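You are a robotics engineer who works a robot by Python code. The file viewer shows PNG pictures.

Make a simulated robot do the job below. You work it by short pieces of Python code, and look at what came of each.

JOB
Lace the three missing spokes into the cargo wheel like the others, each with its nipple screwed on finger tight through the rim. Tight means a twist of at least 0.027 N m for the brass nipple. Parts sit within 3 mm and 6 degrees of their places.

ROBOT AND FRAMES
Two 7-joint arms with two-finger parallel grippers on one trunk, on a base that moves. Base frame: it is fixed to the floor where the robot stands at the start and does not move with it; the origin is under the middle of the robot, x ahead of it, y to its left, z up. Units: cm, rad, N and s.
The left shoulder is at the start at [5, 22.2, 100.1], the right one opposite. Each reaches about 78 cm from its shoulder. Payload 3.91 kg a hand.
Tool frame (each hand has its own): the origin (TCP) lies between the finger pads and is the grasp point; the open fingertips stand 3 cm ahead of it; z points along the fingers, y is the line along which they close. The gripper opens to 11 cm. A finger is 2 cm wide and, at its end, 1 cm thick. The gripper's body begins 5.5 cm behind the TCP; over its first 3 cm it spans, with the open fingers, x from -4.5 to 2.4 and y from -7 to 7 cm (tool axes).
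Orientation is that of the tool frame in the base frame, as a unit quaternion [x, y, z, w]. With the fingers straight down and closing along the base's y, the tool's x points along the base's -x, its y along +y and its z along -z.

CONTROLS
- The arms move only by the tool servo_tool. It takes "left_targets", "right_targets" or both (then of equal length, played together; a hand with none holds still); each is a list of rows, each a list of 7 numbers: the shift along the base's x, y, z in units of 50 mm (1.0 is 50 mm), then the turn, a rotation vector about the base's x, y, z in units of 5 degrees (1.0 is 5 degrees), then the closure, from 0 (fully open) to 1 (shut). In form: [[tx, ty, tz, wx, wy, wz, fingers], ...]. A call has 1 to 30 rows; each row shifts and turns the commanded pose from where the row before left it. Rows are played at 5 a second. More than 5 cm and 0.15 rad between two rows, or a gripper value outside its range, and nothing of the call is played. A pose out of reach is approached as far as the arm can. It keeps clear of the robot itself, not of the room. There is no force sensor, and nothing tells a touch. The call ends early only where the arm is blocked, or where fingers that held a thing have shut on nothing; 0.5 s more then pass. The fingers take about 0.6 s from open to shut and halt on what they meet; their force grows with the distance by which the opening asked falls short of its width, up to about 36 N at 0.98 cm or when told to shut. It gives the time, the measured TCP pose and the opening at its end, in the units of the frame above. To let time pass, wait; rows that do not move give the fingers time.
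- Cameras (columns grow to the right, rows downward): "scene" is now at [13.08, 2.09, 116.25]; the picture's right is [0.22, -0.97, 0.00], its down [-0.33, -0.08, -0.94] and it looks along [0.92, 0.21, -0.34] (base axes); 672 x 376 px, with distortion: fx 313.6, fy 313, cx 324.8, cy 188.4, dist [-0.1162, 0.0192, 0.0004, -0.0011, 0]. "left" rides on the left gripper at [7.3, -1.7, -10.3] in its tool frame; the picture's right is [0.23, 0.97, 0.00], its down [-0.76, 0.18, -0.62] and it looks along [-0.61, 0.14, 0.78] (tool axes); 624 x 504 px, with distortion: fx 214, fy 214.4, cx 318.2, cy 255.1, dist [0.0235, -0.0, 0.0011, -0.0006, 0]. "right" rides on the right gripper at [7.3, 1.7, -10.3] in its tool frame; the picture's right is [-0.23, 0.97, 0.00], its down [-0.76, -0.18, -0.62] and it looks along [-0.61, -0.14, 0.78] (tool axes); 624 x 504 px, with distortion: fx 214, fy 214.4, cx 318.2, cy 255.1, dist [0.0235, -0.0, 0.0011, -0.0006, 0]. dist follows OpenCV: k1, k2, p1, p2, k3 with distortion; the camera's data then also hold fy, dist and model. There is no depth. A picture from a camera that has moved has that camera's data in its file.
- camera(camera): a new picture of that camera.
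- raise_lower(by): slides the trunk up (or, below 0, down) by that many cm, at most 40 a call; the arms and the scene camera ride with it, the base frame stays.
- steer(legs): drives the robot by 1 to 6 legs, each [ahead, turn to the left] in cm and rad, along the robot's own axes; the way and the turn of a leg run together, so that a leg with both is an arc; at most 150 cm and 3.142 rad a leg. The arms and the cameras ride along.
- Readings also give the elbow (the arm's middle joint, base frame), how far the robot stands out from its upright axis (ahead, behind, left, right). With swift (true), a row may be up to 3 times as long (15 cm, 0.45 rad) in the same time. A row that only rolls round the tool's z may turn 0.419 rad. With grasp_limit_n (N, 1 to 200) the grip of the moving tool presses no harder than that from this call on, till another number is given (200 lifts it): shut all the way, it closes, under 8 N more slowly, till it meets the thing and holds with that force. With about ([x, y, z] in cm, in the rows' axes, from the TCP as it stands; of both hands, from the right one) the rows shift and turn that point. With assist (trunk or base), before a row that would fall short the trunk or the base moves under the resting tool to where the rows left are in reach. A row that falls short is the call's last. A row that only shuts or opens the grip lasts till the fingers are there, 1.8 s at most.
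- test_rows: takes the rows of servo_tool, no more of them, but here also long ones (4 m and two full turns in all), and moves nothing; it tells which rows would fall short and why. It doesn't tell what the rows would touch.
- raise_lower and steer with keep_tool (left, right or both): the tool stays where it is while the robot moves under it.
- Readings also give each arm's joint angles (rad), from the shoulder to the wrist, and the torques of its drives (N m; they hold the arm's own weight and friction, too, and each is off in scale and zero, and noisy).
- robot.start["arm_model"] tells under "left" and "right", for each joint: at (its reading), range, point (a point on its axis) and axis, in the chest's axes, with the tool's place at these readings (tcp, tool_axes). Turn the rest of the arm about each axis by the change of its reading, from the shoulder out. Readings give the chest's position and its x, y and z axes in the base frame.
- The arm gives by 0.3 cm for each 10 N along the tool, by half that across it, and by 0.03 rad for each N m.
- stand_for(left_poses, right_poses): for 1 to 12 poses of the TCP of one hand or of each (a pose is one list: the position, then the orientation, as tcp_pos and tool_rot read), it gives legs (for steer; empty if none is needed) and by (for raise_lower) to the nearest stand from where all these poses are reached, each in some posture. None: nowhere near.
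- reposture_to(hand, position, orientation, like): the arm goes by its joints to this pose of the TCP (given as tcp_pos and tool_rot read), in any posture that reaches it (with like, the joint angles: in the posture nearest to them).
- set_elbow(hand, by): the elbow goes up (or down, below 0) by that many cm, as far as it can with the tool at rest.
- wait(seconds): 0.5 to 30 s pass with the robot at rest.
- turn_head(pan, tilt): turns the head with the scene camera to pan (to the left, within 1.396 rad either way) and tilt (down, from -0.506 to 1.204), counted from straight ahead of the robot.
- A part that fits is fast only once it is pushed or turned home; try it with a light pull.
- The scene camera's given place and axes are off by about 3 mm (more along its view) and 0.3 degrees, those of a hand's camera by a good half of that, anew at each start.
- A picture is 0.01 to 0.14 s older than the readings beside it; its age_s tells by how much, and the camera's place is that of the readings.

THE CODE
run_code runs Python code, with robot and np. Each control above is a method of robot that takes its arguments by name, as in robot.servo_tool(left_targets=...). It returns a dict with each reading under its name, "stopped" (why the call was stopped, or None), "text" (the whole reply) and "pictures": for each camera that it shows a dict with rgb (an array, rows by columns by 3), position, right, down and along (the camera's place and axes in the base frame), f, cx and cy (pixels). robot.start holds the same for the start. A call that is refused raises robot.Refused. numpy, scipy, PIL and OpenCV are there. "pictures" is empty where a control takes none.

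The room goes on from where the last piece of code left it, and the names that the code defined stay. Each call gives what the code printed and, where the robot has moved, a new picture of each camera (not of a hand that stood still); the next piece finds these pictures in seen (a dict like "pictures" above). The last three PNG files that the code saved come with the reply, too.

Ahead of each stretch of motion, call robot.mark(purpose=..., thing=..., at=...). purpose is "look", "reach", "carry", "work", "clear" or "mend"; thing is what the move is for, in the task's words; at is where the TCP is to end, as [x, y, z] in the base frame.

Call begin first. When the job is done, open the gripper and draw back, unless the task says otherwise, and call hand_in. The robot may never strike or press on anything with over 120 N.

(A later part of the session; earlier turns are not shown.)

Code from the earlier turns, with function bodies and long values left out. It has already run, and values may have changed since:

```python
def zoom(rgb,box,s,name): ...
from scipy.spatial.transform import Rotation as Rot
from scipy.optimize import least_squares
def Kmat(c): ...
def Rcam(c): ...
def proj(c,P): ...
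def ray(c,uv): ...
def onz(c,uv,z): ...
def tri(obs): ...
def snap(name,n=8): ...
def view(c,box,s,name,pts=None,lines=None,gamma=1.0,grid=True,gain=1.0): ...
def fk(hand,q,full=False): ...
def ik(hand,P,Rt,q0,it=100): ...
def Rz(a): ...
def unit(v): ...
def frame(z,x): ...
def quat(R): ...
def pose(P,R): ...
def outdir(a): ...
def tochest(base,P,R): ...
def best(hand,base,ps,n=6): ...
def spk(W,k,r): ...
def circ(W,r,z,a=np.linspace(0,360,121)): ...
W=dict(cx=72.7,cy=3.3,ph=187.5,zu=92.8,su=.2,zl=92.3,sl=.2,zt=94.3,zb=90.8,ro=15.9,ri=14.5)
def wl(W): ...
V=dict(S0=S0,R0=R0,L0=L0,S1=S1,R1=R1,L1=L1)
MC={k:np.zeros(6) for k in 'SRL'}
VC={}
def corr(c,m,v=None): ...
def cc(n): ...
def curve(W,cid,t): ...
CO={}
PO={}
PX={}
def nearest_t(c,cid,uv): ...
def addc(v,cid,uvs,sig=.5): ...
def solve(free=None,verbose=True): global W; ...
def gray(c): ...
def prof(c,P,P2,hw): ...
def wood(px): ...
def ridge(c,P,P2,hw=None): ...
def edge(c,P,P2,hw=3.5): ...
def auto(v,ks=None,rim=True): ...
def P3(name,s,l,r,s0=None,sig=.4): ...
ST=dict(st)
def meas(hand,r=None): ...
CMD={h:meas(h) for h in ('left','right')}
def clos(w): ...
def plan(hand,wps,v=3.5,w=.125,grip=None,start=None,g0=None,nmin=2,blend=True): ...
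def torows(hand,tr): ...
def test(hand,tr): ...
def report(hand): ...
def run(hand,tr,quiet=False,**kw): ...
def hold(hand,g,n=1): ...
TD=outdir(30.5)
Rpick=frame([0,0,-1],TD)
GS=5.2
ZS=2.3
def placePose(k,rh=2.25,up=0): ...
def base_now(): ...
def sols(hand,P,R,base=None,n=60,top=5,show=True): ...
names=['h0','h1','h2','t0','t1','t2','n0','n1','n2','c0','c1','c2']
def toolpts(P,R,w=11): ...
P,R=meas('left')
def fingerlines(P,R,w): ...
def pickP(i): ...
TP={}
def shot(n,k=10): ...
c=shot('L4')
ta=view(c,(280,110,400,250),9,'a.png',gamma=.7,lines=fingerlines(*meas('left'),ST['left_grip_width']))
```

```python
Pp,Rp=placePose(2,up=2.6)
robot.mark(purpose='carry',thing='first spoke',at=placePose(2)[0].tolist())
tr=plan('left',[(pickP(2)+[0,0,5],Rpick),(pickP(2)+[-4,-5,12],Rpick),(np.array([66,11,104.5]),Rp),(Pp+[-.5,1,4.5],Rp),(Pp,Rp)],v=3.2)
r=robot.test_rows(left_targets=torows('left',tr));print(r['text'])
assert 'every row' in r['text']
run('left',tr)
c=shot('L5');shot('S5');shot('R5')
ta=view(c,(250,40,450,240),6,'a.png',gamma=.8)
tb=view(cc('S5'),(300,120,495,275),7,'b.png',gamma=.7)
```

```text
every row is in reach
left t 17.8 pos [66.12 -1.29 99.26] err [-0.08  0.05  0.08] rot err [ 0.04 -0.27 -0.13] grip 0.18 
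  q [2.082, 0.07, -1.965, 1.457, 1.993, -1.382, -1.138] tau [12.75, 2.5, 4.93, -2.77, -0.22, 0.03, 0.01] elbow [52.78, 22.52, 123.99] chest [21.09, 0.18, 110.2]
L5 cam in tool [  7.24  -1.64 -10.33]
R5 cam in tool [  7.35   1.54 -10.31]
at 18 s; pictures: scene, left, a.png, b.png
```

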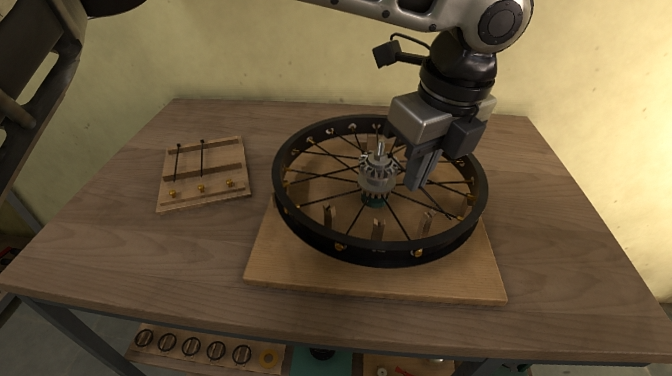

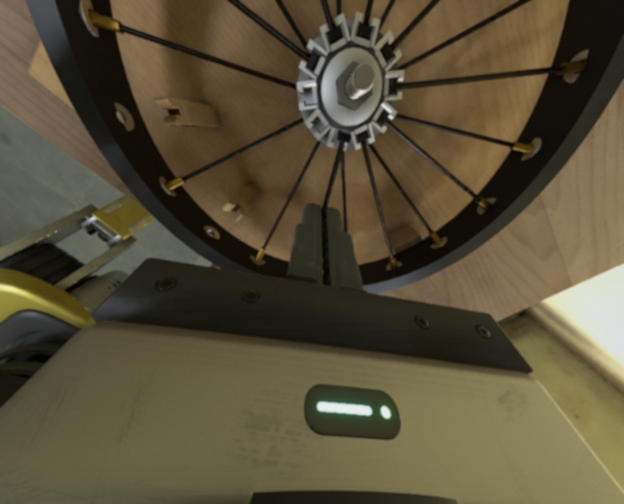

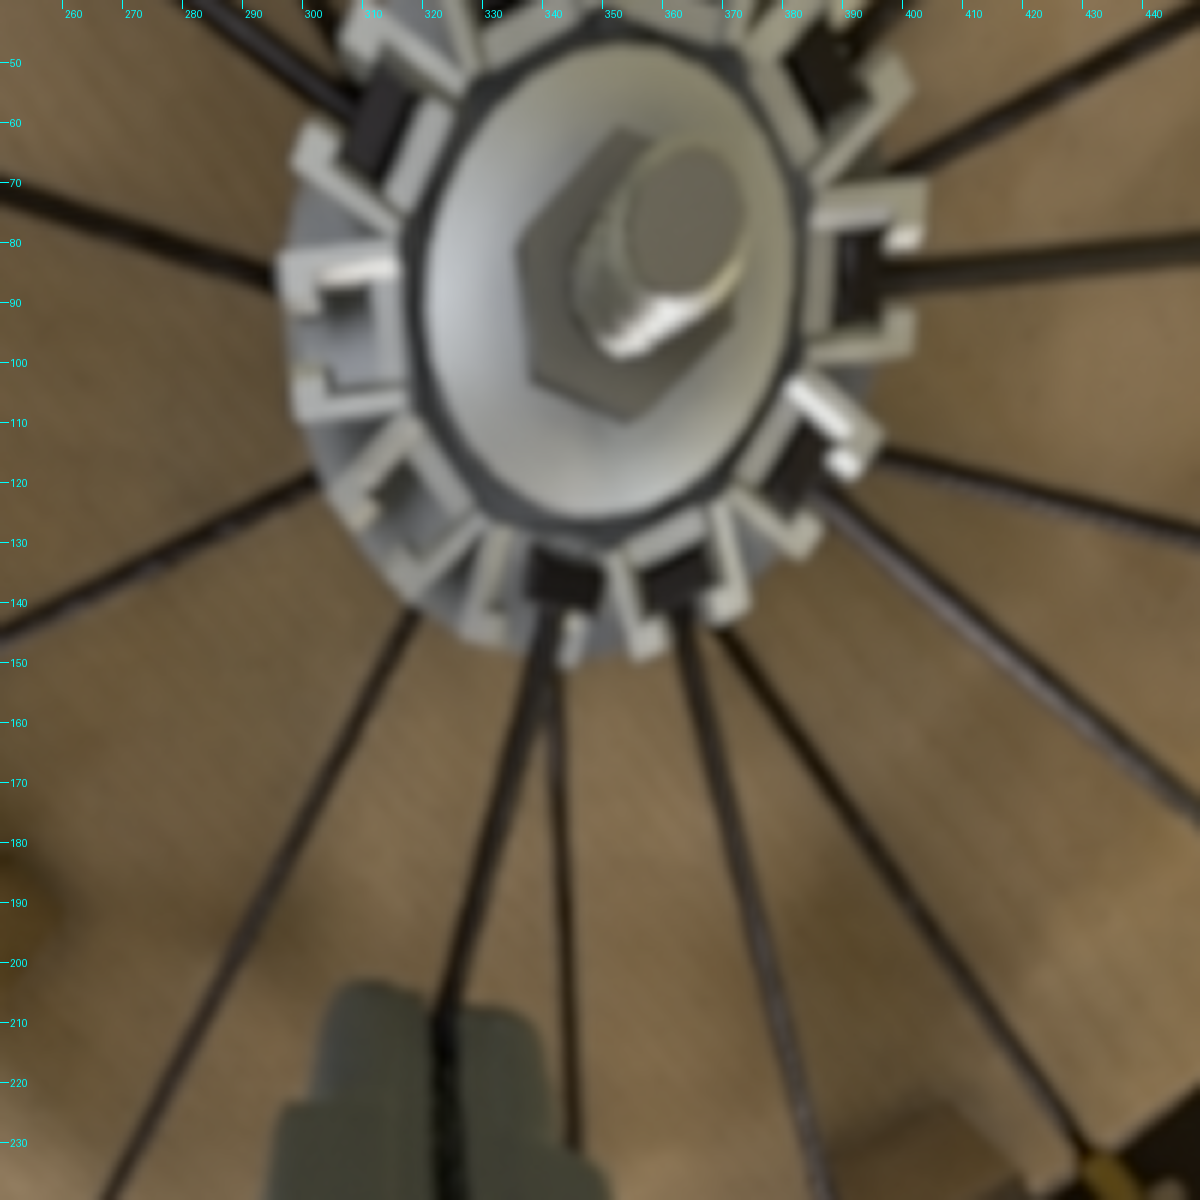

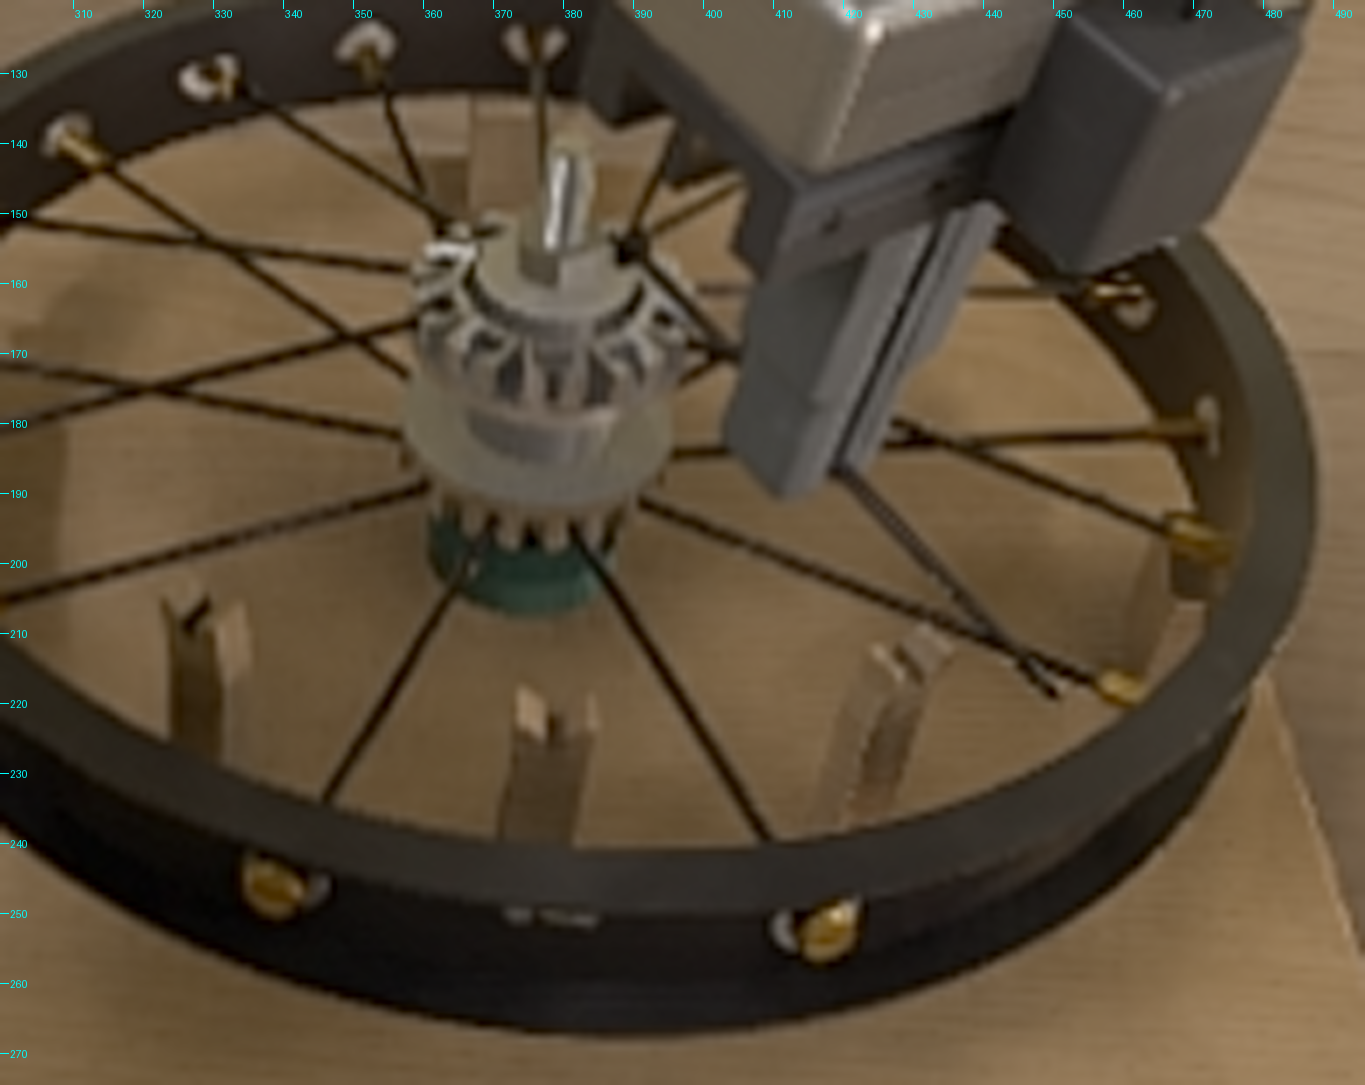

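```python
import inspect
def locate(v,sig=(.08,.08,.08,.08,.08,.08),ks=None,rim=True,its=3):
    for it in range(its):
        auto(v,ks,rim);c=cc(v);ob=[]
        for cid,t,uv,s in CO[v]:
            d=proj(c,curve(W,cid,t+.01))-proj(c,curve(W,cid,t));d/=np.linalg.norm(d,axis=1,keepdims=True)
            ob.append((curve(W,cid,t),uv,np.c_[-d[:,1],d[:,0]],np.full(len(t),s)))
        P,uv,n,s=[np.concatenate([o[i] for o in ob]) for i in range(4)]
        def res(x):
            o=((proj(corr(V[v],MC[v[0]],x),P)-uv)*n).sum(1)/s
            return np.r_[np.sign(o)*np.sqrt(2*np.log1p(o*o/2)),x/sig]
        r=least_squares(res,VC.get(v,np.zeros(6))+1e-4);VC[v]=r.x
    print(v,len(s),'med',np.median(abs(r.fun[:-6]*s)).round(2),r.x,'sd',np.sqrt(np.diag(np.linalg.inv(r.jac.T@r.jac))))
    return cc(v)
solve.__code__=solve.__code__.replace(co_consts=solve.__code__.co_consts)
def patch(code,old,new):
    return code.replace(co_consts=tuple(patch(k,old,new) if hasattr(k,'co_consts') else (new if k==old else k) for k in code.co_consts))
solve.__code__=patch(solve.__code__,(.04,.04,.04,.06,.06,.06),(.08,.08,.08,.08,.08,.08))
locate('L5');locate('S5')
solve()
c=cc('L5')
for k,p in [(16,(377,116)),(4,(675,580)),(6,(798,465)),(8,(858,276)),(10,(826,70))]:
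    t=np.linspace(2,2.8,81);pp=proj(c,spk(W,k,t)+[0,0,.3]);d=np.linalg.norm(pp-ta(*p),axis=1);print(k,t[d.argmin()],d.min())
H,e=tri([(c,ta(566,581)),(cc('S5'),tb(631,247))]);print(H,e)
def wheelc(P,k):
    P=np.array(P);u=outdir(W['ph']+18*k);t=np.cross([0,0,1],u);d=P-[W['cx'],W['cy'],0];r=d@u
    return np.array([r,d@t,P[2]-spk(W,k,r)[0,2]])
print('head r,t,dz',wheelc(H,2))
d=ray(cc('S5'),tb(1058,697))[0];o=cc('S5')['position'];ts=np.linspace(25,45,2001);Q=o+ts[:,None]*d
print('tip',wheelc(Q[np.argmin(abs(np.linalg.norm(Q-H,axis=1)-12.13))],2))
P,R=meas('left');print('in tool',R.T@(H-P),'tip by tool',wheelc(H-12.13*R[:,0],2))
view(c,(0,0,624,300),2,'a.png',gamma=.7,lines=wl(W))
tc=view(c,(70,80,290,280),6,'c.png',gamma=.7)
view(c,(460,30,624,230),6,'b.png',gamma=.7)
```

```text
L5 169 med 0.12 [-0.07 -0.07  0.06  0.09 -0.11  0.02] sd [0.01 0.02 0.01 0.06 0.03 0.02]
S5 195 med 0.07 [ 0.01  0.    0.03 -0.01 -0.    0.04] sd [0.04 0.04 0.03 0.05 0.05 0.04]
S1 245 rms 0.33 med 0.08 [ 0.   -0.01  0.   -0.01 -0.02  0.03]
R1 279 rms 0.28 med 0.06 [ 0.01 -0.01 -0.01 -0.03  0.01 -0.  ]
L1 134 rms 0.35 med 0.1 [-0.01  0.08 -0.06 -0.02  0.04  0.02]
S0 131 rms 0.45 med 0.17 [-0.   -0.03 -0.02  0.    0.   -0.08]
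R0 86 rms 0.12 med 0.07 [-0.02 -0.03  0.02  0.04 -0.03 -0.03]
L2 106 rms 0.58 med 0.15 [ 0.01  0.05  0.01 -0.05  0.04 -0.05]
S2 246 rms 0.34 med 0.08 [-0.01  0.02  0.02  0.02  0.    0.03]
R2 271 rms 0.28 med 0.07 [ 0.01  0.01 -0.01 -0.02  0.02 -0.01]
L5 169 rms 0.28 med 0.11 [-0.05 -0.02  0.03  0.06 -0.08 -0.  ]
S5 195 rms 0.43 med 0.07 [ 0.01 -0.    0.02 -0.01 -0.01  0.03]
{'cx': (71.781, 0.059), 'cy': (4.001, 0.063), 'ph': (187.811, 0.084), 'zu': (93.203, 0.121), 'su': (0.149, 0.002), 'zl': (92.906, 0.123), 'sl': (0.148, 0.002), 'zt': (94.842, 0.122), 'zb': (91.284, 0.122), 'ro': (15.753, 0.031), 'ri': (14.544, 0.03)}
{'S': array([-0.11, -0.18,  0.52,  0.03, -0.23,  0.18]), 'R': array([ 0.02, -0.1 ,  0.  , -0.08, -0.01, -0.19]), 'L': array([-0.06,  0.16,  0.07, -0.01,  0.01, -0.12])}
16 2.46 1.0490769992518598
4 2.42 0.07067219780637686
6 2.42 0.08951520658029445
8 2.41 0.0759179372747112
10 2.46 0.2561045626192547
[70.14  2.49 97.9 ] [array([-0.2, -0.4]), array([0.1, 0. ])]
head r,t,dz [ 2.23 -0.05  2.79]
tip [14.22 -0.08  2.75]
in tool [5.25 0.03 2.18] tip by tool [14.22 -0.08  2.74]
at 18 s; pictures: a.png, c.png, b.png
```

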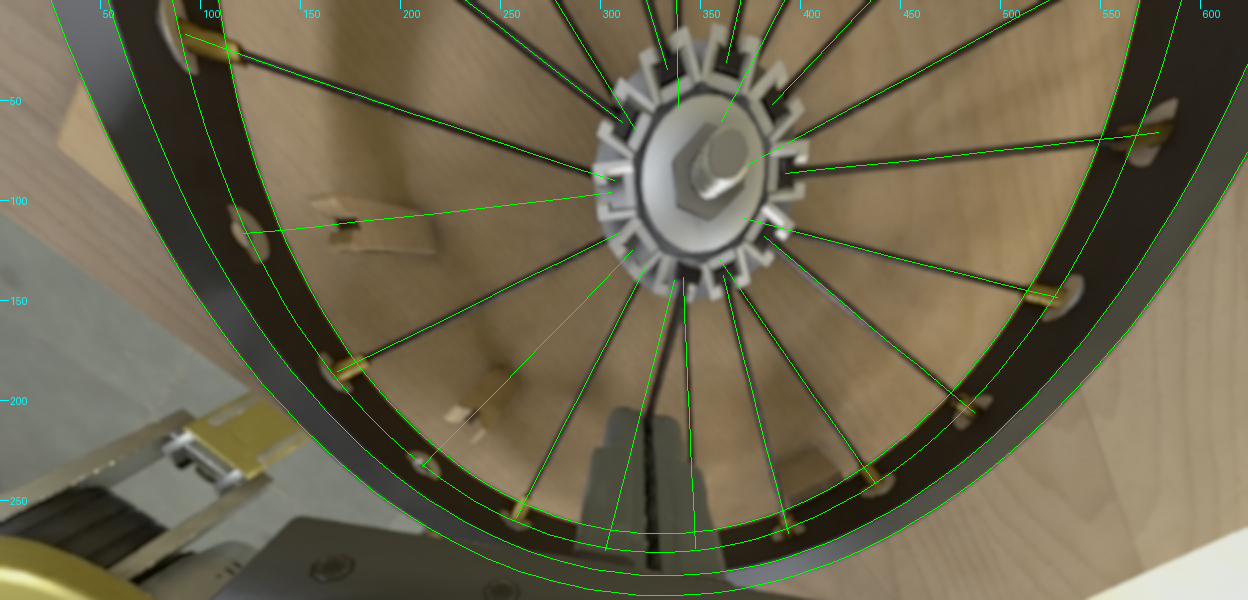

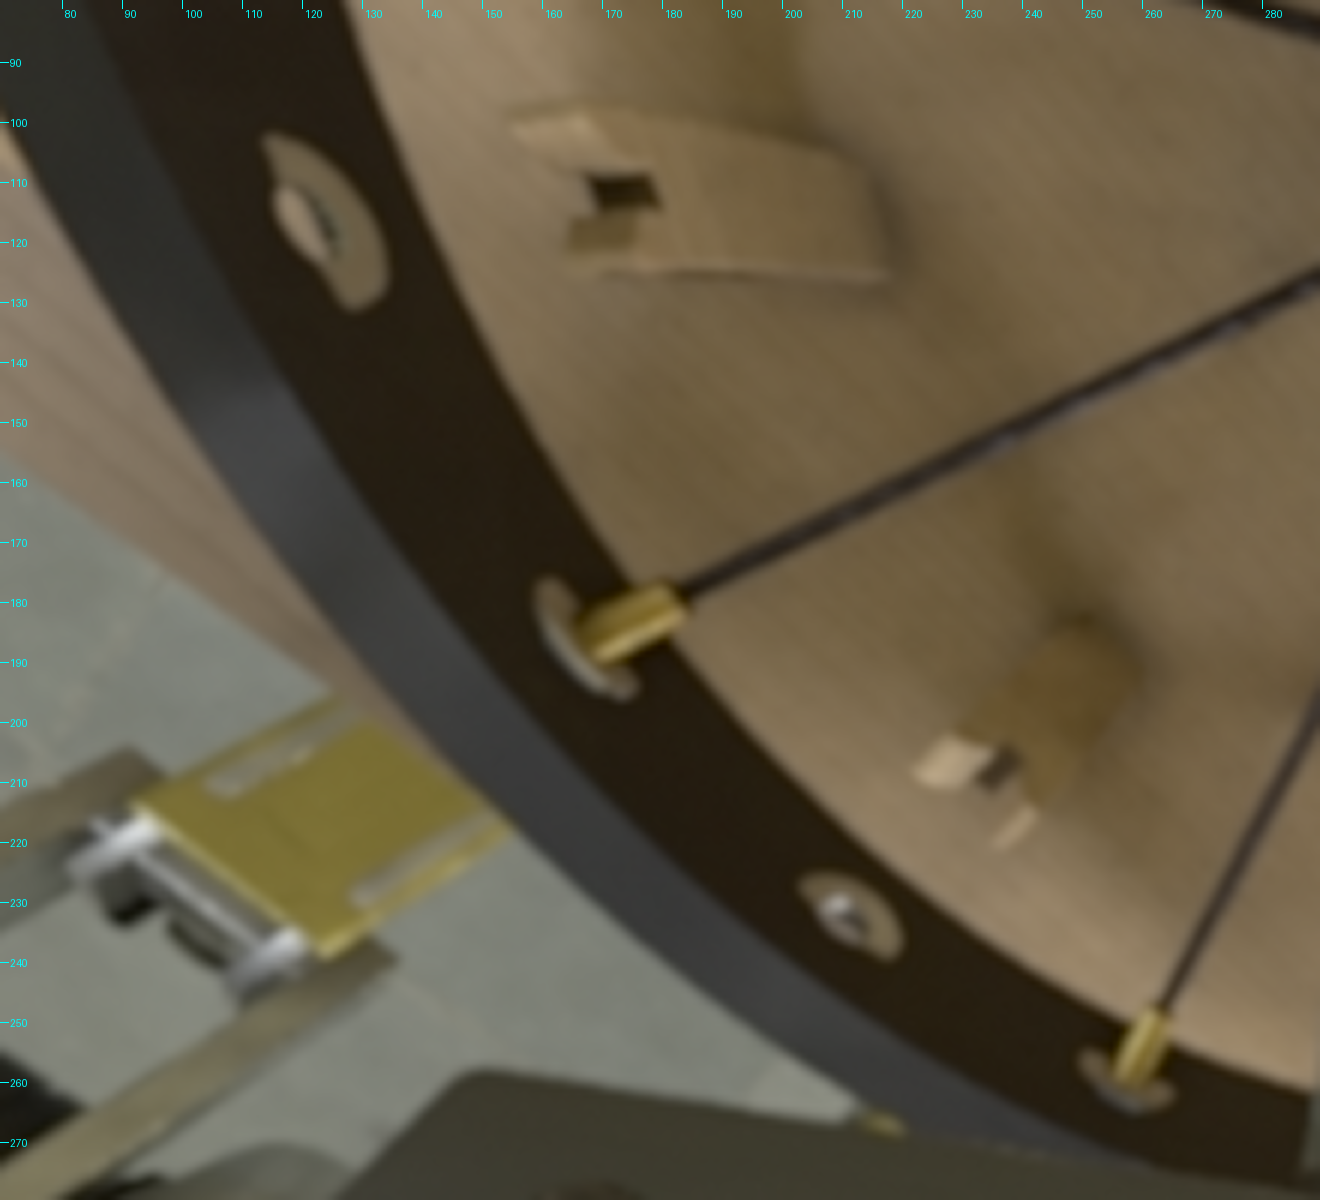

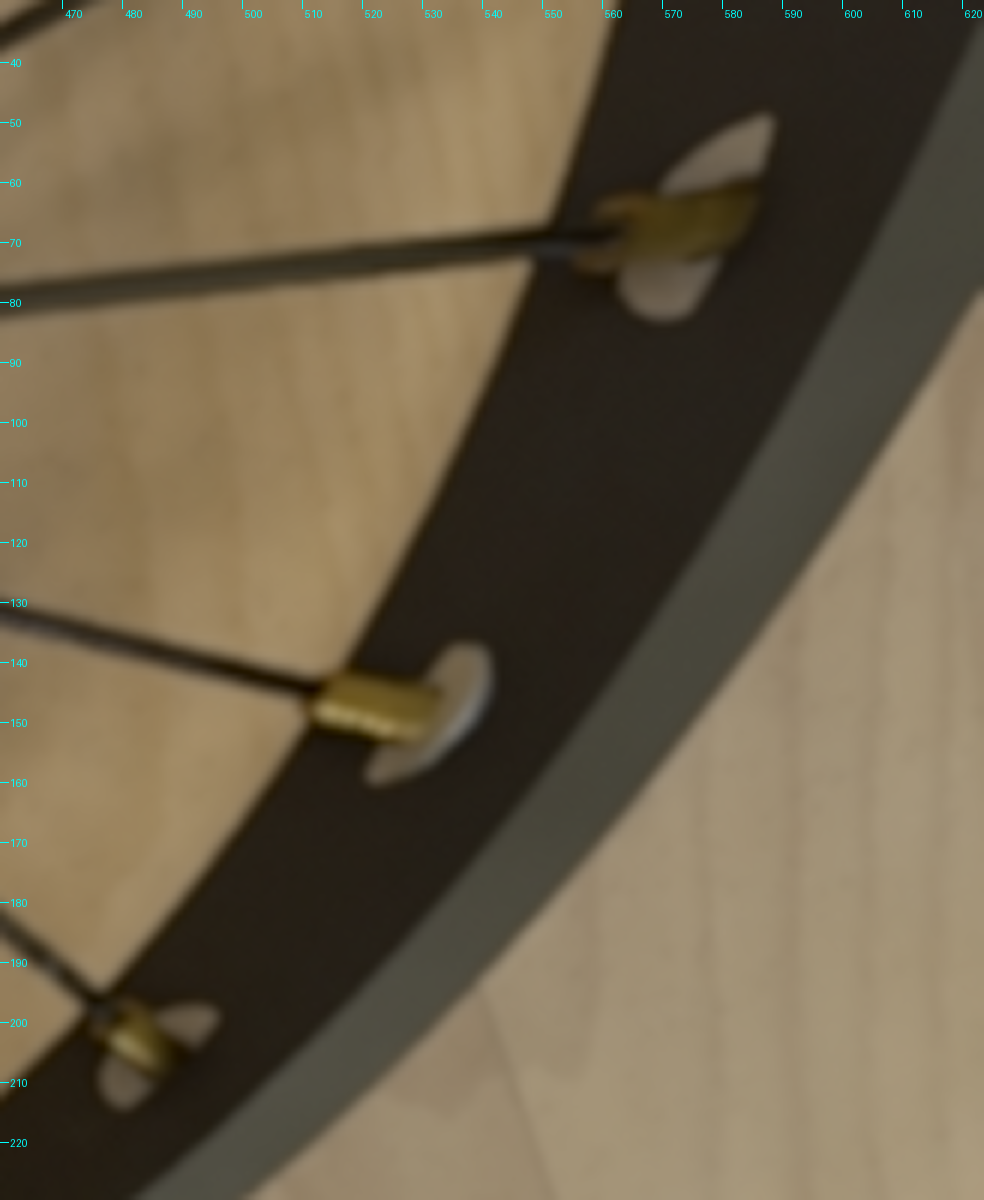

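```python
def wpt(k,r,t,dz): 
    u=outdir(W['ph']+18*k);return spk(W,k,r)[0]+t*np.cross([0,0,1],u)+[0,0,dz]
for nm,ob in dict(outer=[(8,1,(925,178)),(8,-1,(914,353)),(18,-1,(277,252)),(18,1,(296,422)),(4,-1,(636,662)),(4,1,(750,612)),(6,1,(885,435)),(6,-1,(803,559))],inner=[(8,1,(812,182)),(8,-1,(803,367)),(18,-1,(403,238)),(18,1,(405,415))]).items():
    r=least_squares(lambda x:np.concatenate([proj(c,wpt(k,x[0],s*x[1],x[2]))[0]-ta(*p) for k,s,p in ob]),[2.5,.6,.6]);print(nm,r.x,r.fun)
Hd=wpt(2,2.38,0,1.2)
P,R=CMD['left']
run('left',plan('left',[(P+Hd-H,R)],v=.8))
shot('L6');shot('S6');c=locate('L6');s=locate('S6')
UVH=ta(566,581)
Hc=Rcam(cc('L5'))@(H-cc('L5')['position'])
H6=c['position']+Hc@Rcam(c);print(wheelc(H6,2))
view(c,(290,90,400,200),10,'a.png',gamma=.8,pts=[H6,wpt(2,2.44,0,.6)])
tb=view(s,(340,140,480,260),9,'b.png',gamma=.7,pts=[H6,H6-12.13*R[:,0]])
```

```text
outer [2.98 0.62 0.42] [ 0.66  0.08 -0.29 -0.21 -0.22  0.12 -0.24 -0.36 -0.23  0.05 -0.25 -0.52 -0.14 -0.33 -0.2   0.29]
inner [1.87 0.66 0.41] [-0.07  0.49 -0.36  0.06 -1.24 -0.95  0.62 -0.74]
left t 18.8 pos [66.18 -1.5  97.53] err [ 0.06 -0.02 -0.04] rot err [ 0.04 -0.27 -0.13] grip 0.18 
  q [2.053, 0.063, -1.977, 1.466, 1.967, -1.356, -1.119] tau [12.48, 1.85, 4.66, -2.59, -0.27, 0.02, 0.11] elbow [52.58, 22.12, 123.49] chest [21.1, 0.17, 110.19]
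L6 cam in tool [  7.16  -1.7  -10.41]
L6 154 med 0.1 [-0.06 -0.01  0.07  0.02 -0.15  0.1 ] sd [0.01 0.02 0.01 0.06 0.03 0.02]
S6 177 med 0.07 [-0.01  0.    0.02 -0.   -0.01  0.02] sd [0.04 0.04 0.03 0.05 0.05 0.04]
[2.43 0.07 1.12]
at 19 s; pictures: scene, left, a.png, b.png
```

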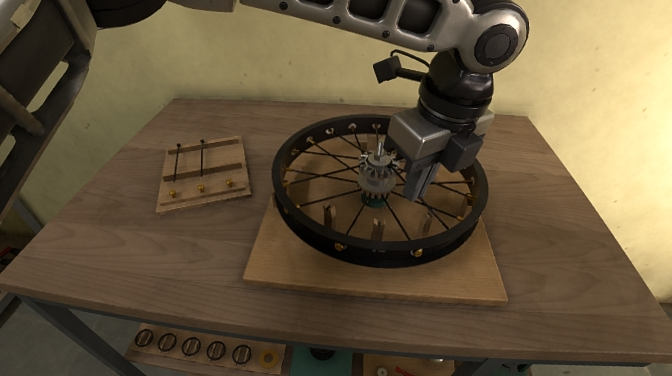

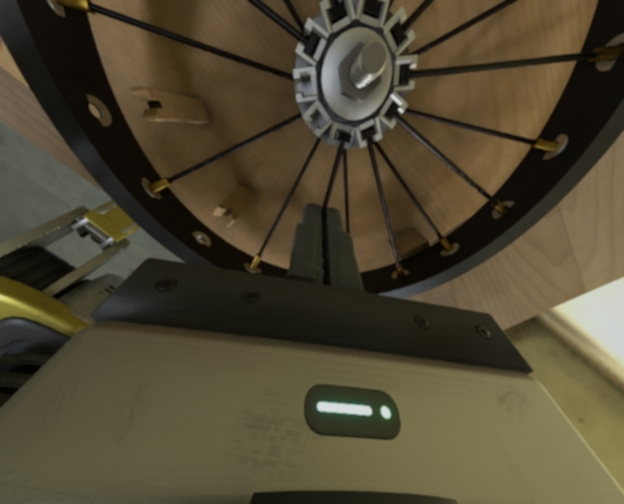

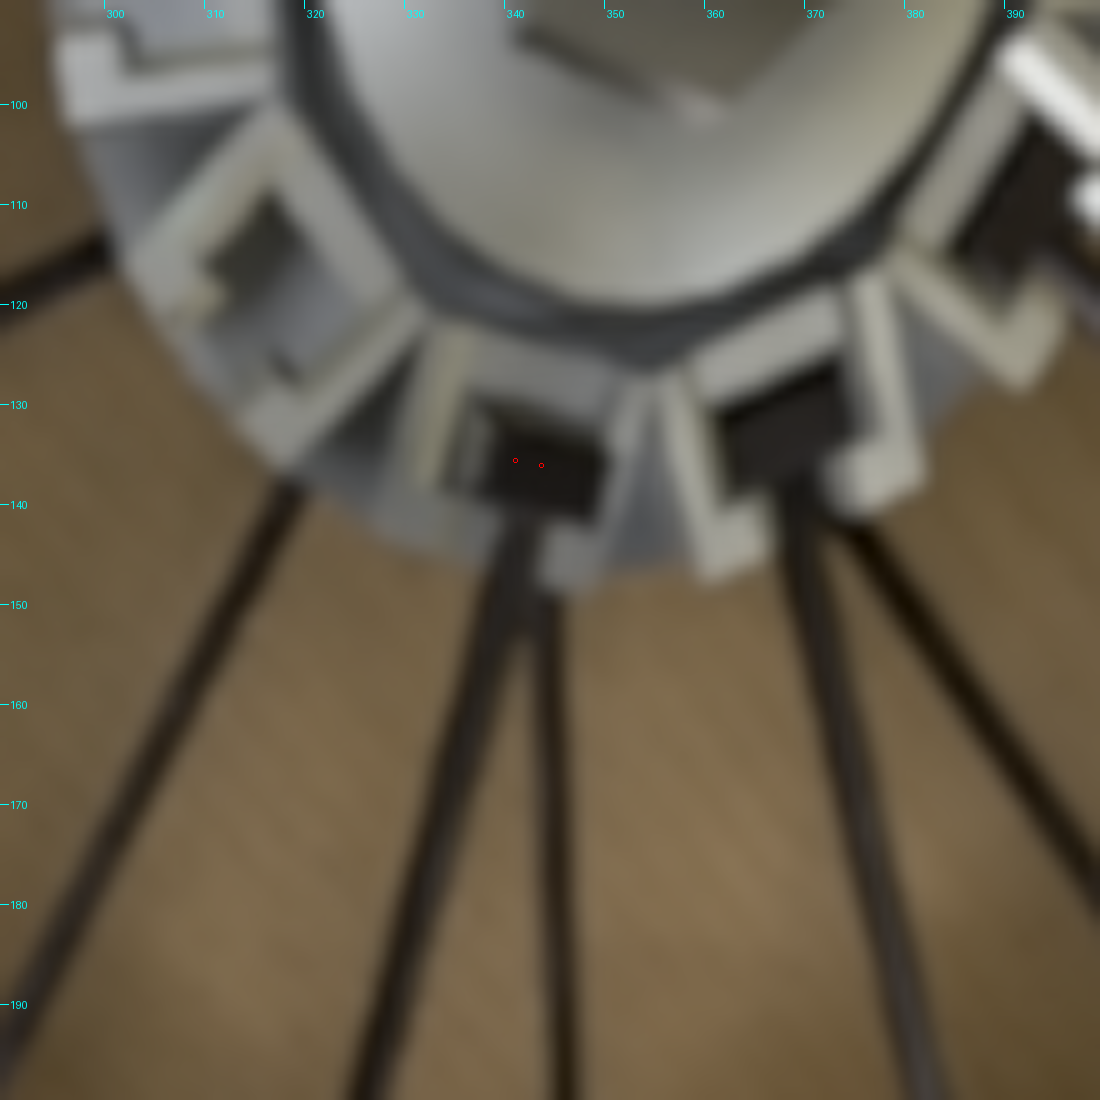

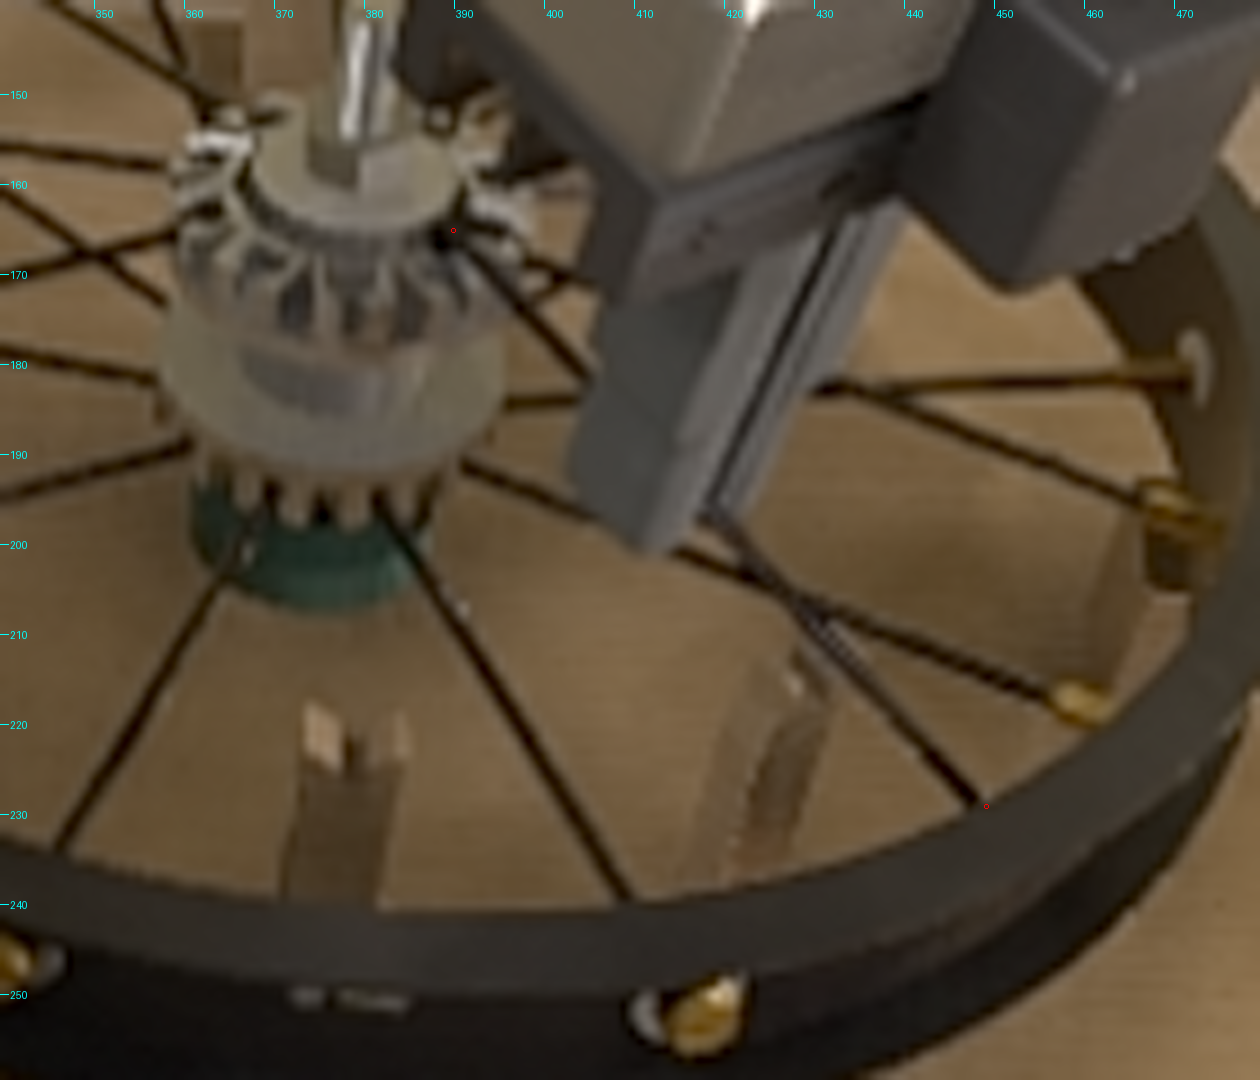

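```python
H6b,e=tri([(c,UVH),(s,tb(443,237))]);print(wheelc(H6b,2),e)
print(cc('L6')['position']-cc('L5')['position'],TP['L6'][0]-TP['L5'][0],Hd-H,np.degrees(Rot.from_matrix(Rcam(cc('L6')).T@Rcam(cc('L5'))).as_rotvec()))
view(c,(250,20,450,220),6,'a.png',gamma=.8,lines=wl(W))
view(s,(340,140,480,260),9,'b.png',gamma=.7,lines=wl(W),pts=[H6])
view(cc('S5'),(340,140,480,260),9,'c.png',gamma=.7,lines=wl(W),pts=[H])
```

```text
[2.39 0.04 0.98] [array([-1. , -1.5]), array([0.6, 0. ])]
[-0.07 -0.25 -1.69] [ 0.06 -0.21 -1.73] [-0.08 -0.14 -1.61] [ 0.08 -0.02 -0.03]
at 19 s; pictures: a.png, b.png, c.png
```

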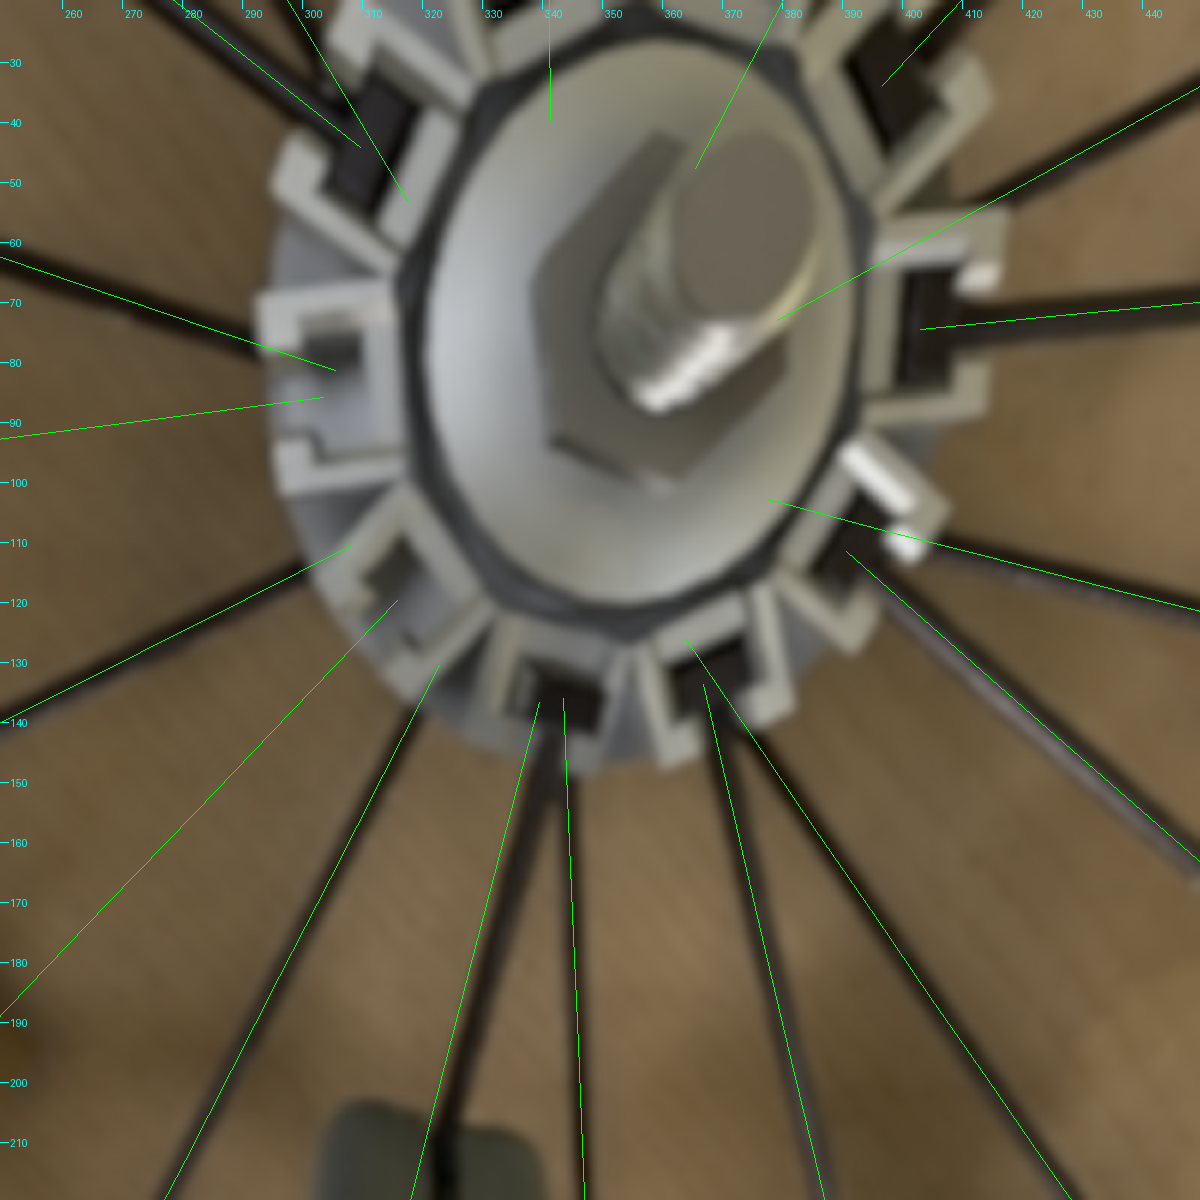

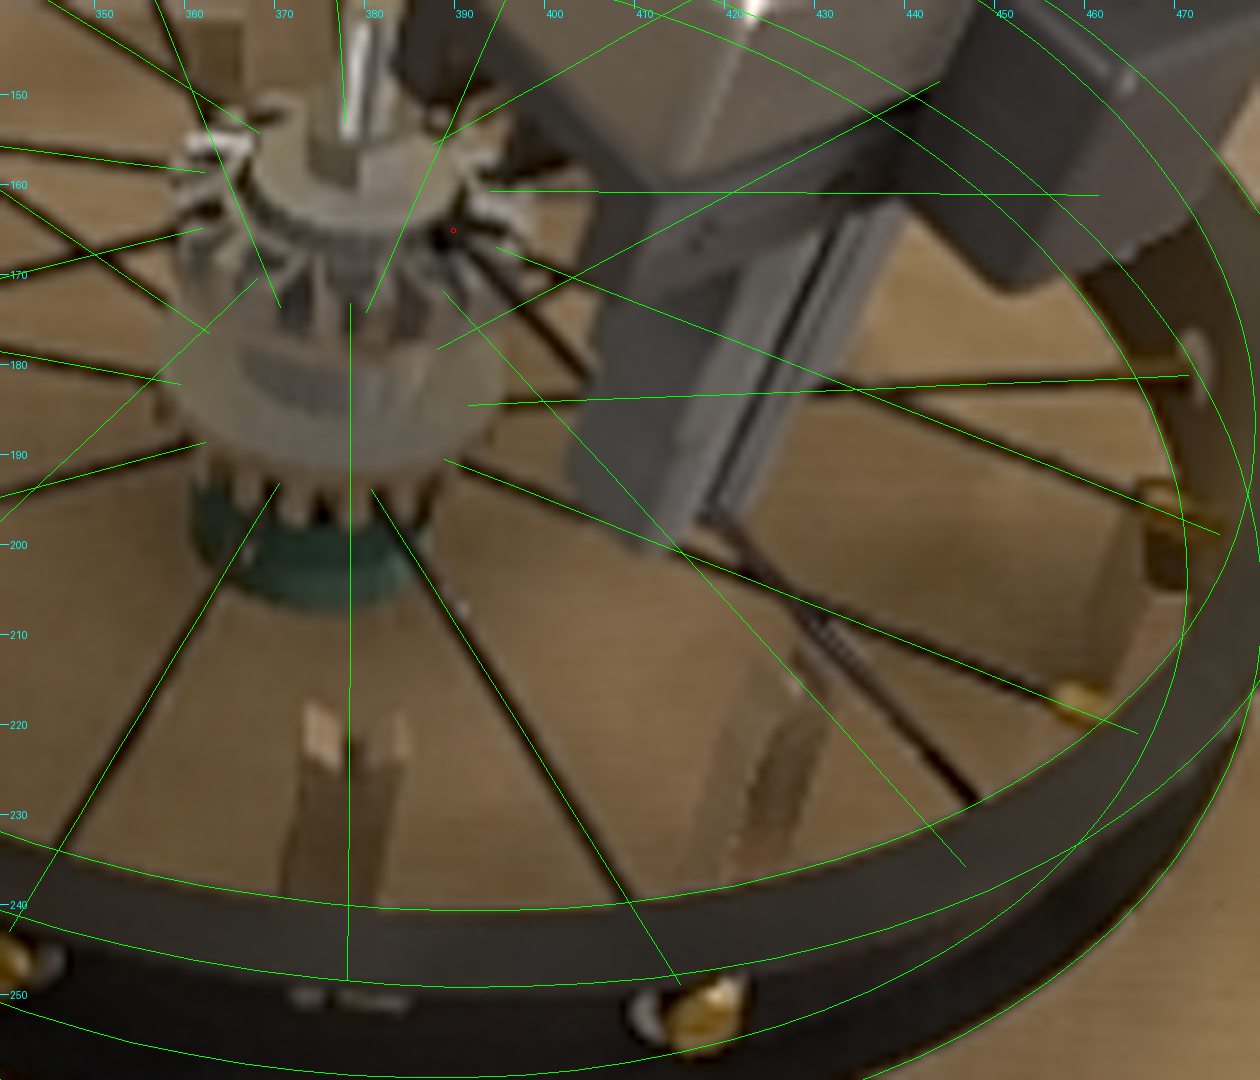

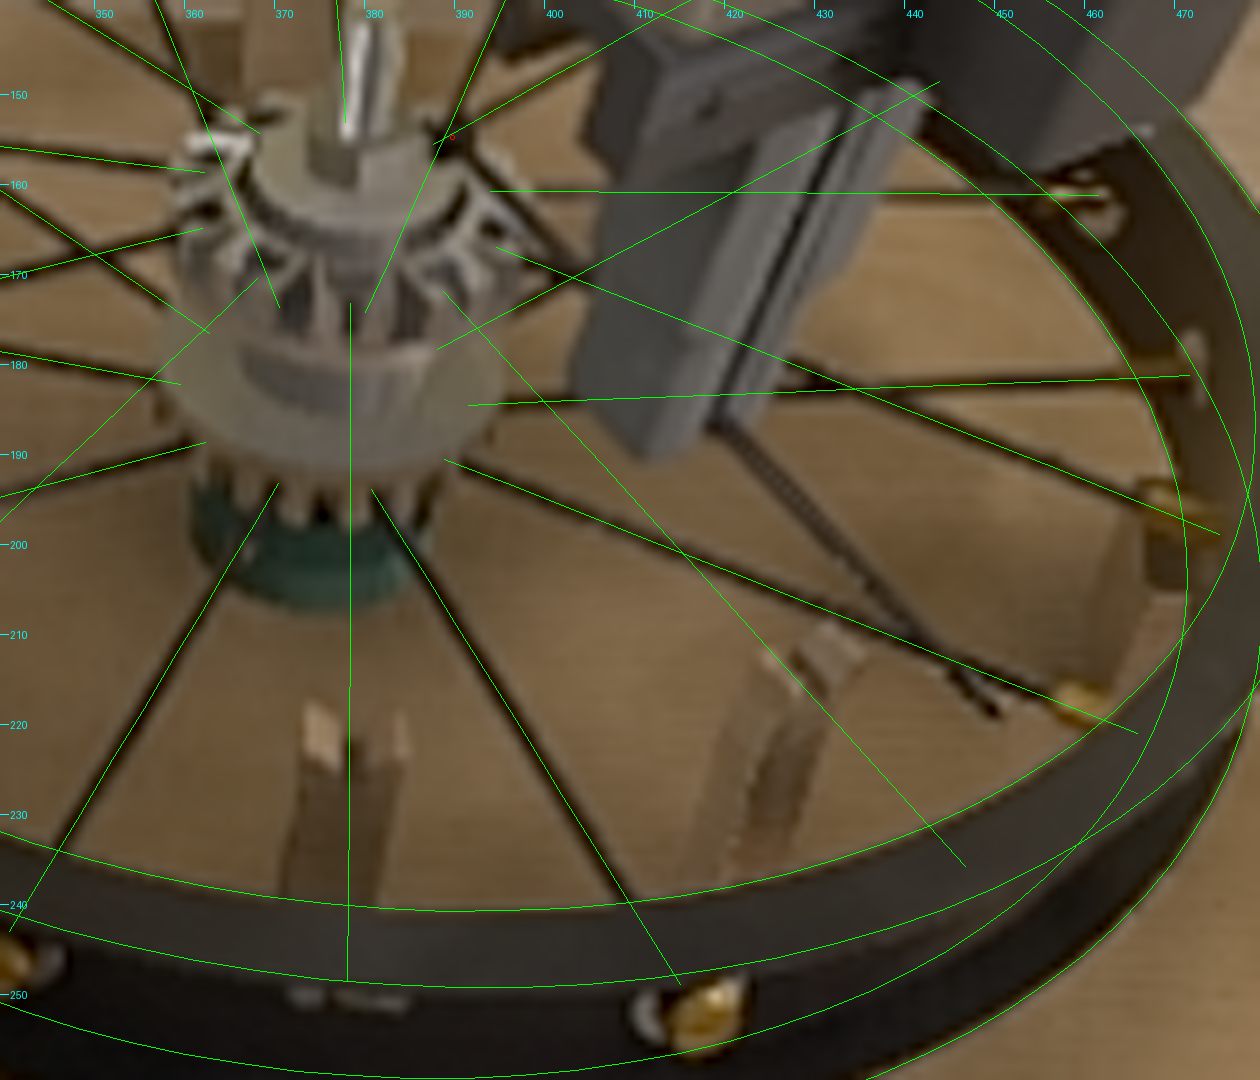

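```python
P,R=CMD['left']
run('left',[(P+wpt(2,2.41,.01,.7)-H6,R,1),(P+wpt(2,2.38,.01,.3)-H6,R,1),(P+wpt(2,2.35,.01,0.02)-H6,R,1)])
shot('L7');shot('S7');c=locate('L7');s=locate('S7')
H7=c['position']+Hc@Rcam(c);print(wheelc(H7,2))
view(c,(290,90,400,200),10,'a.png',gamma=.8,pts=[H7],lines=[spk(W,2,[3,14])])
tb=view(s,(340,140,480,260),9,'b.png',gamma=.7,pts=spk(W,2,[2.4,4,9,11,13]))
```

```text
left t 19.9 pos [66.15 -1.48 96.48] err [ 0.01 -0.11  0.  ] rot err [-0.07 -0.32  0.01] grip 0.18 
  q [2.035, 0.066, -1.988, 1.48, 1.948, -1.335, -1.105] tau [12.5, 2.31, 4.41, -2.13, -0.04, -0.43, -0.02] elbow [53.35, 22.18, 122.53] chest [21.1, 0.16, 110.2]
L7 cam in tool [  7.28  -1.79 -10.45]
L7 147 med 0.12 [-0.03 -0.02  0.15  0.03 -0.06 -0.  ] sd [0.01 0.01 0.01 0.05 0.03 0.02]
S7 175 med 0.08 [-0.01 -0.    0.03 -0.    0.    0.03] sd [0.04 0.04 0.03 0.05 0.05 0.05]
[ 2.35 -0.01  0.05]
at 20 s; pictures: scene, left, a.png, b.png
```

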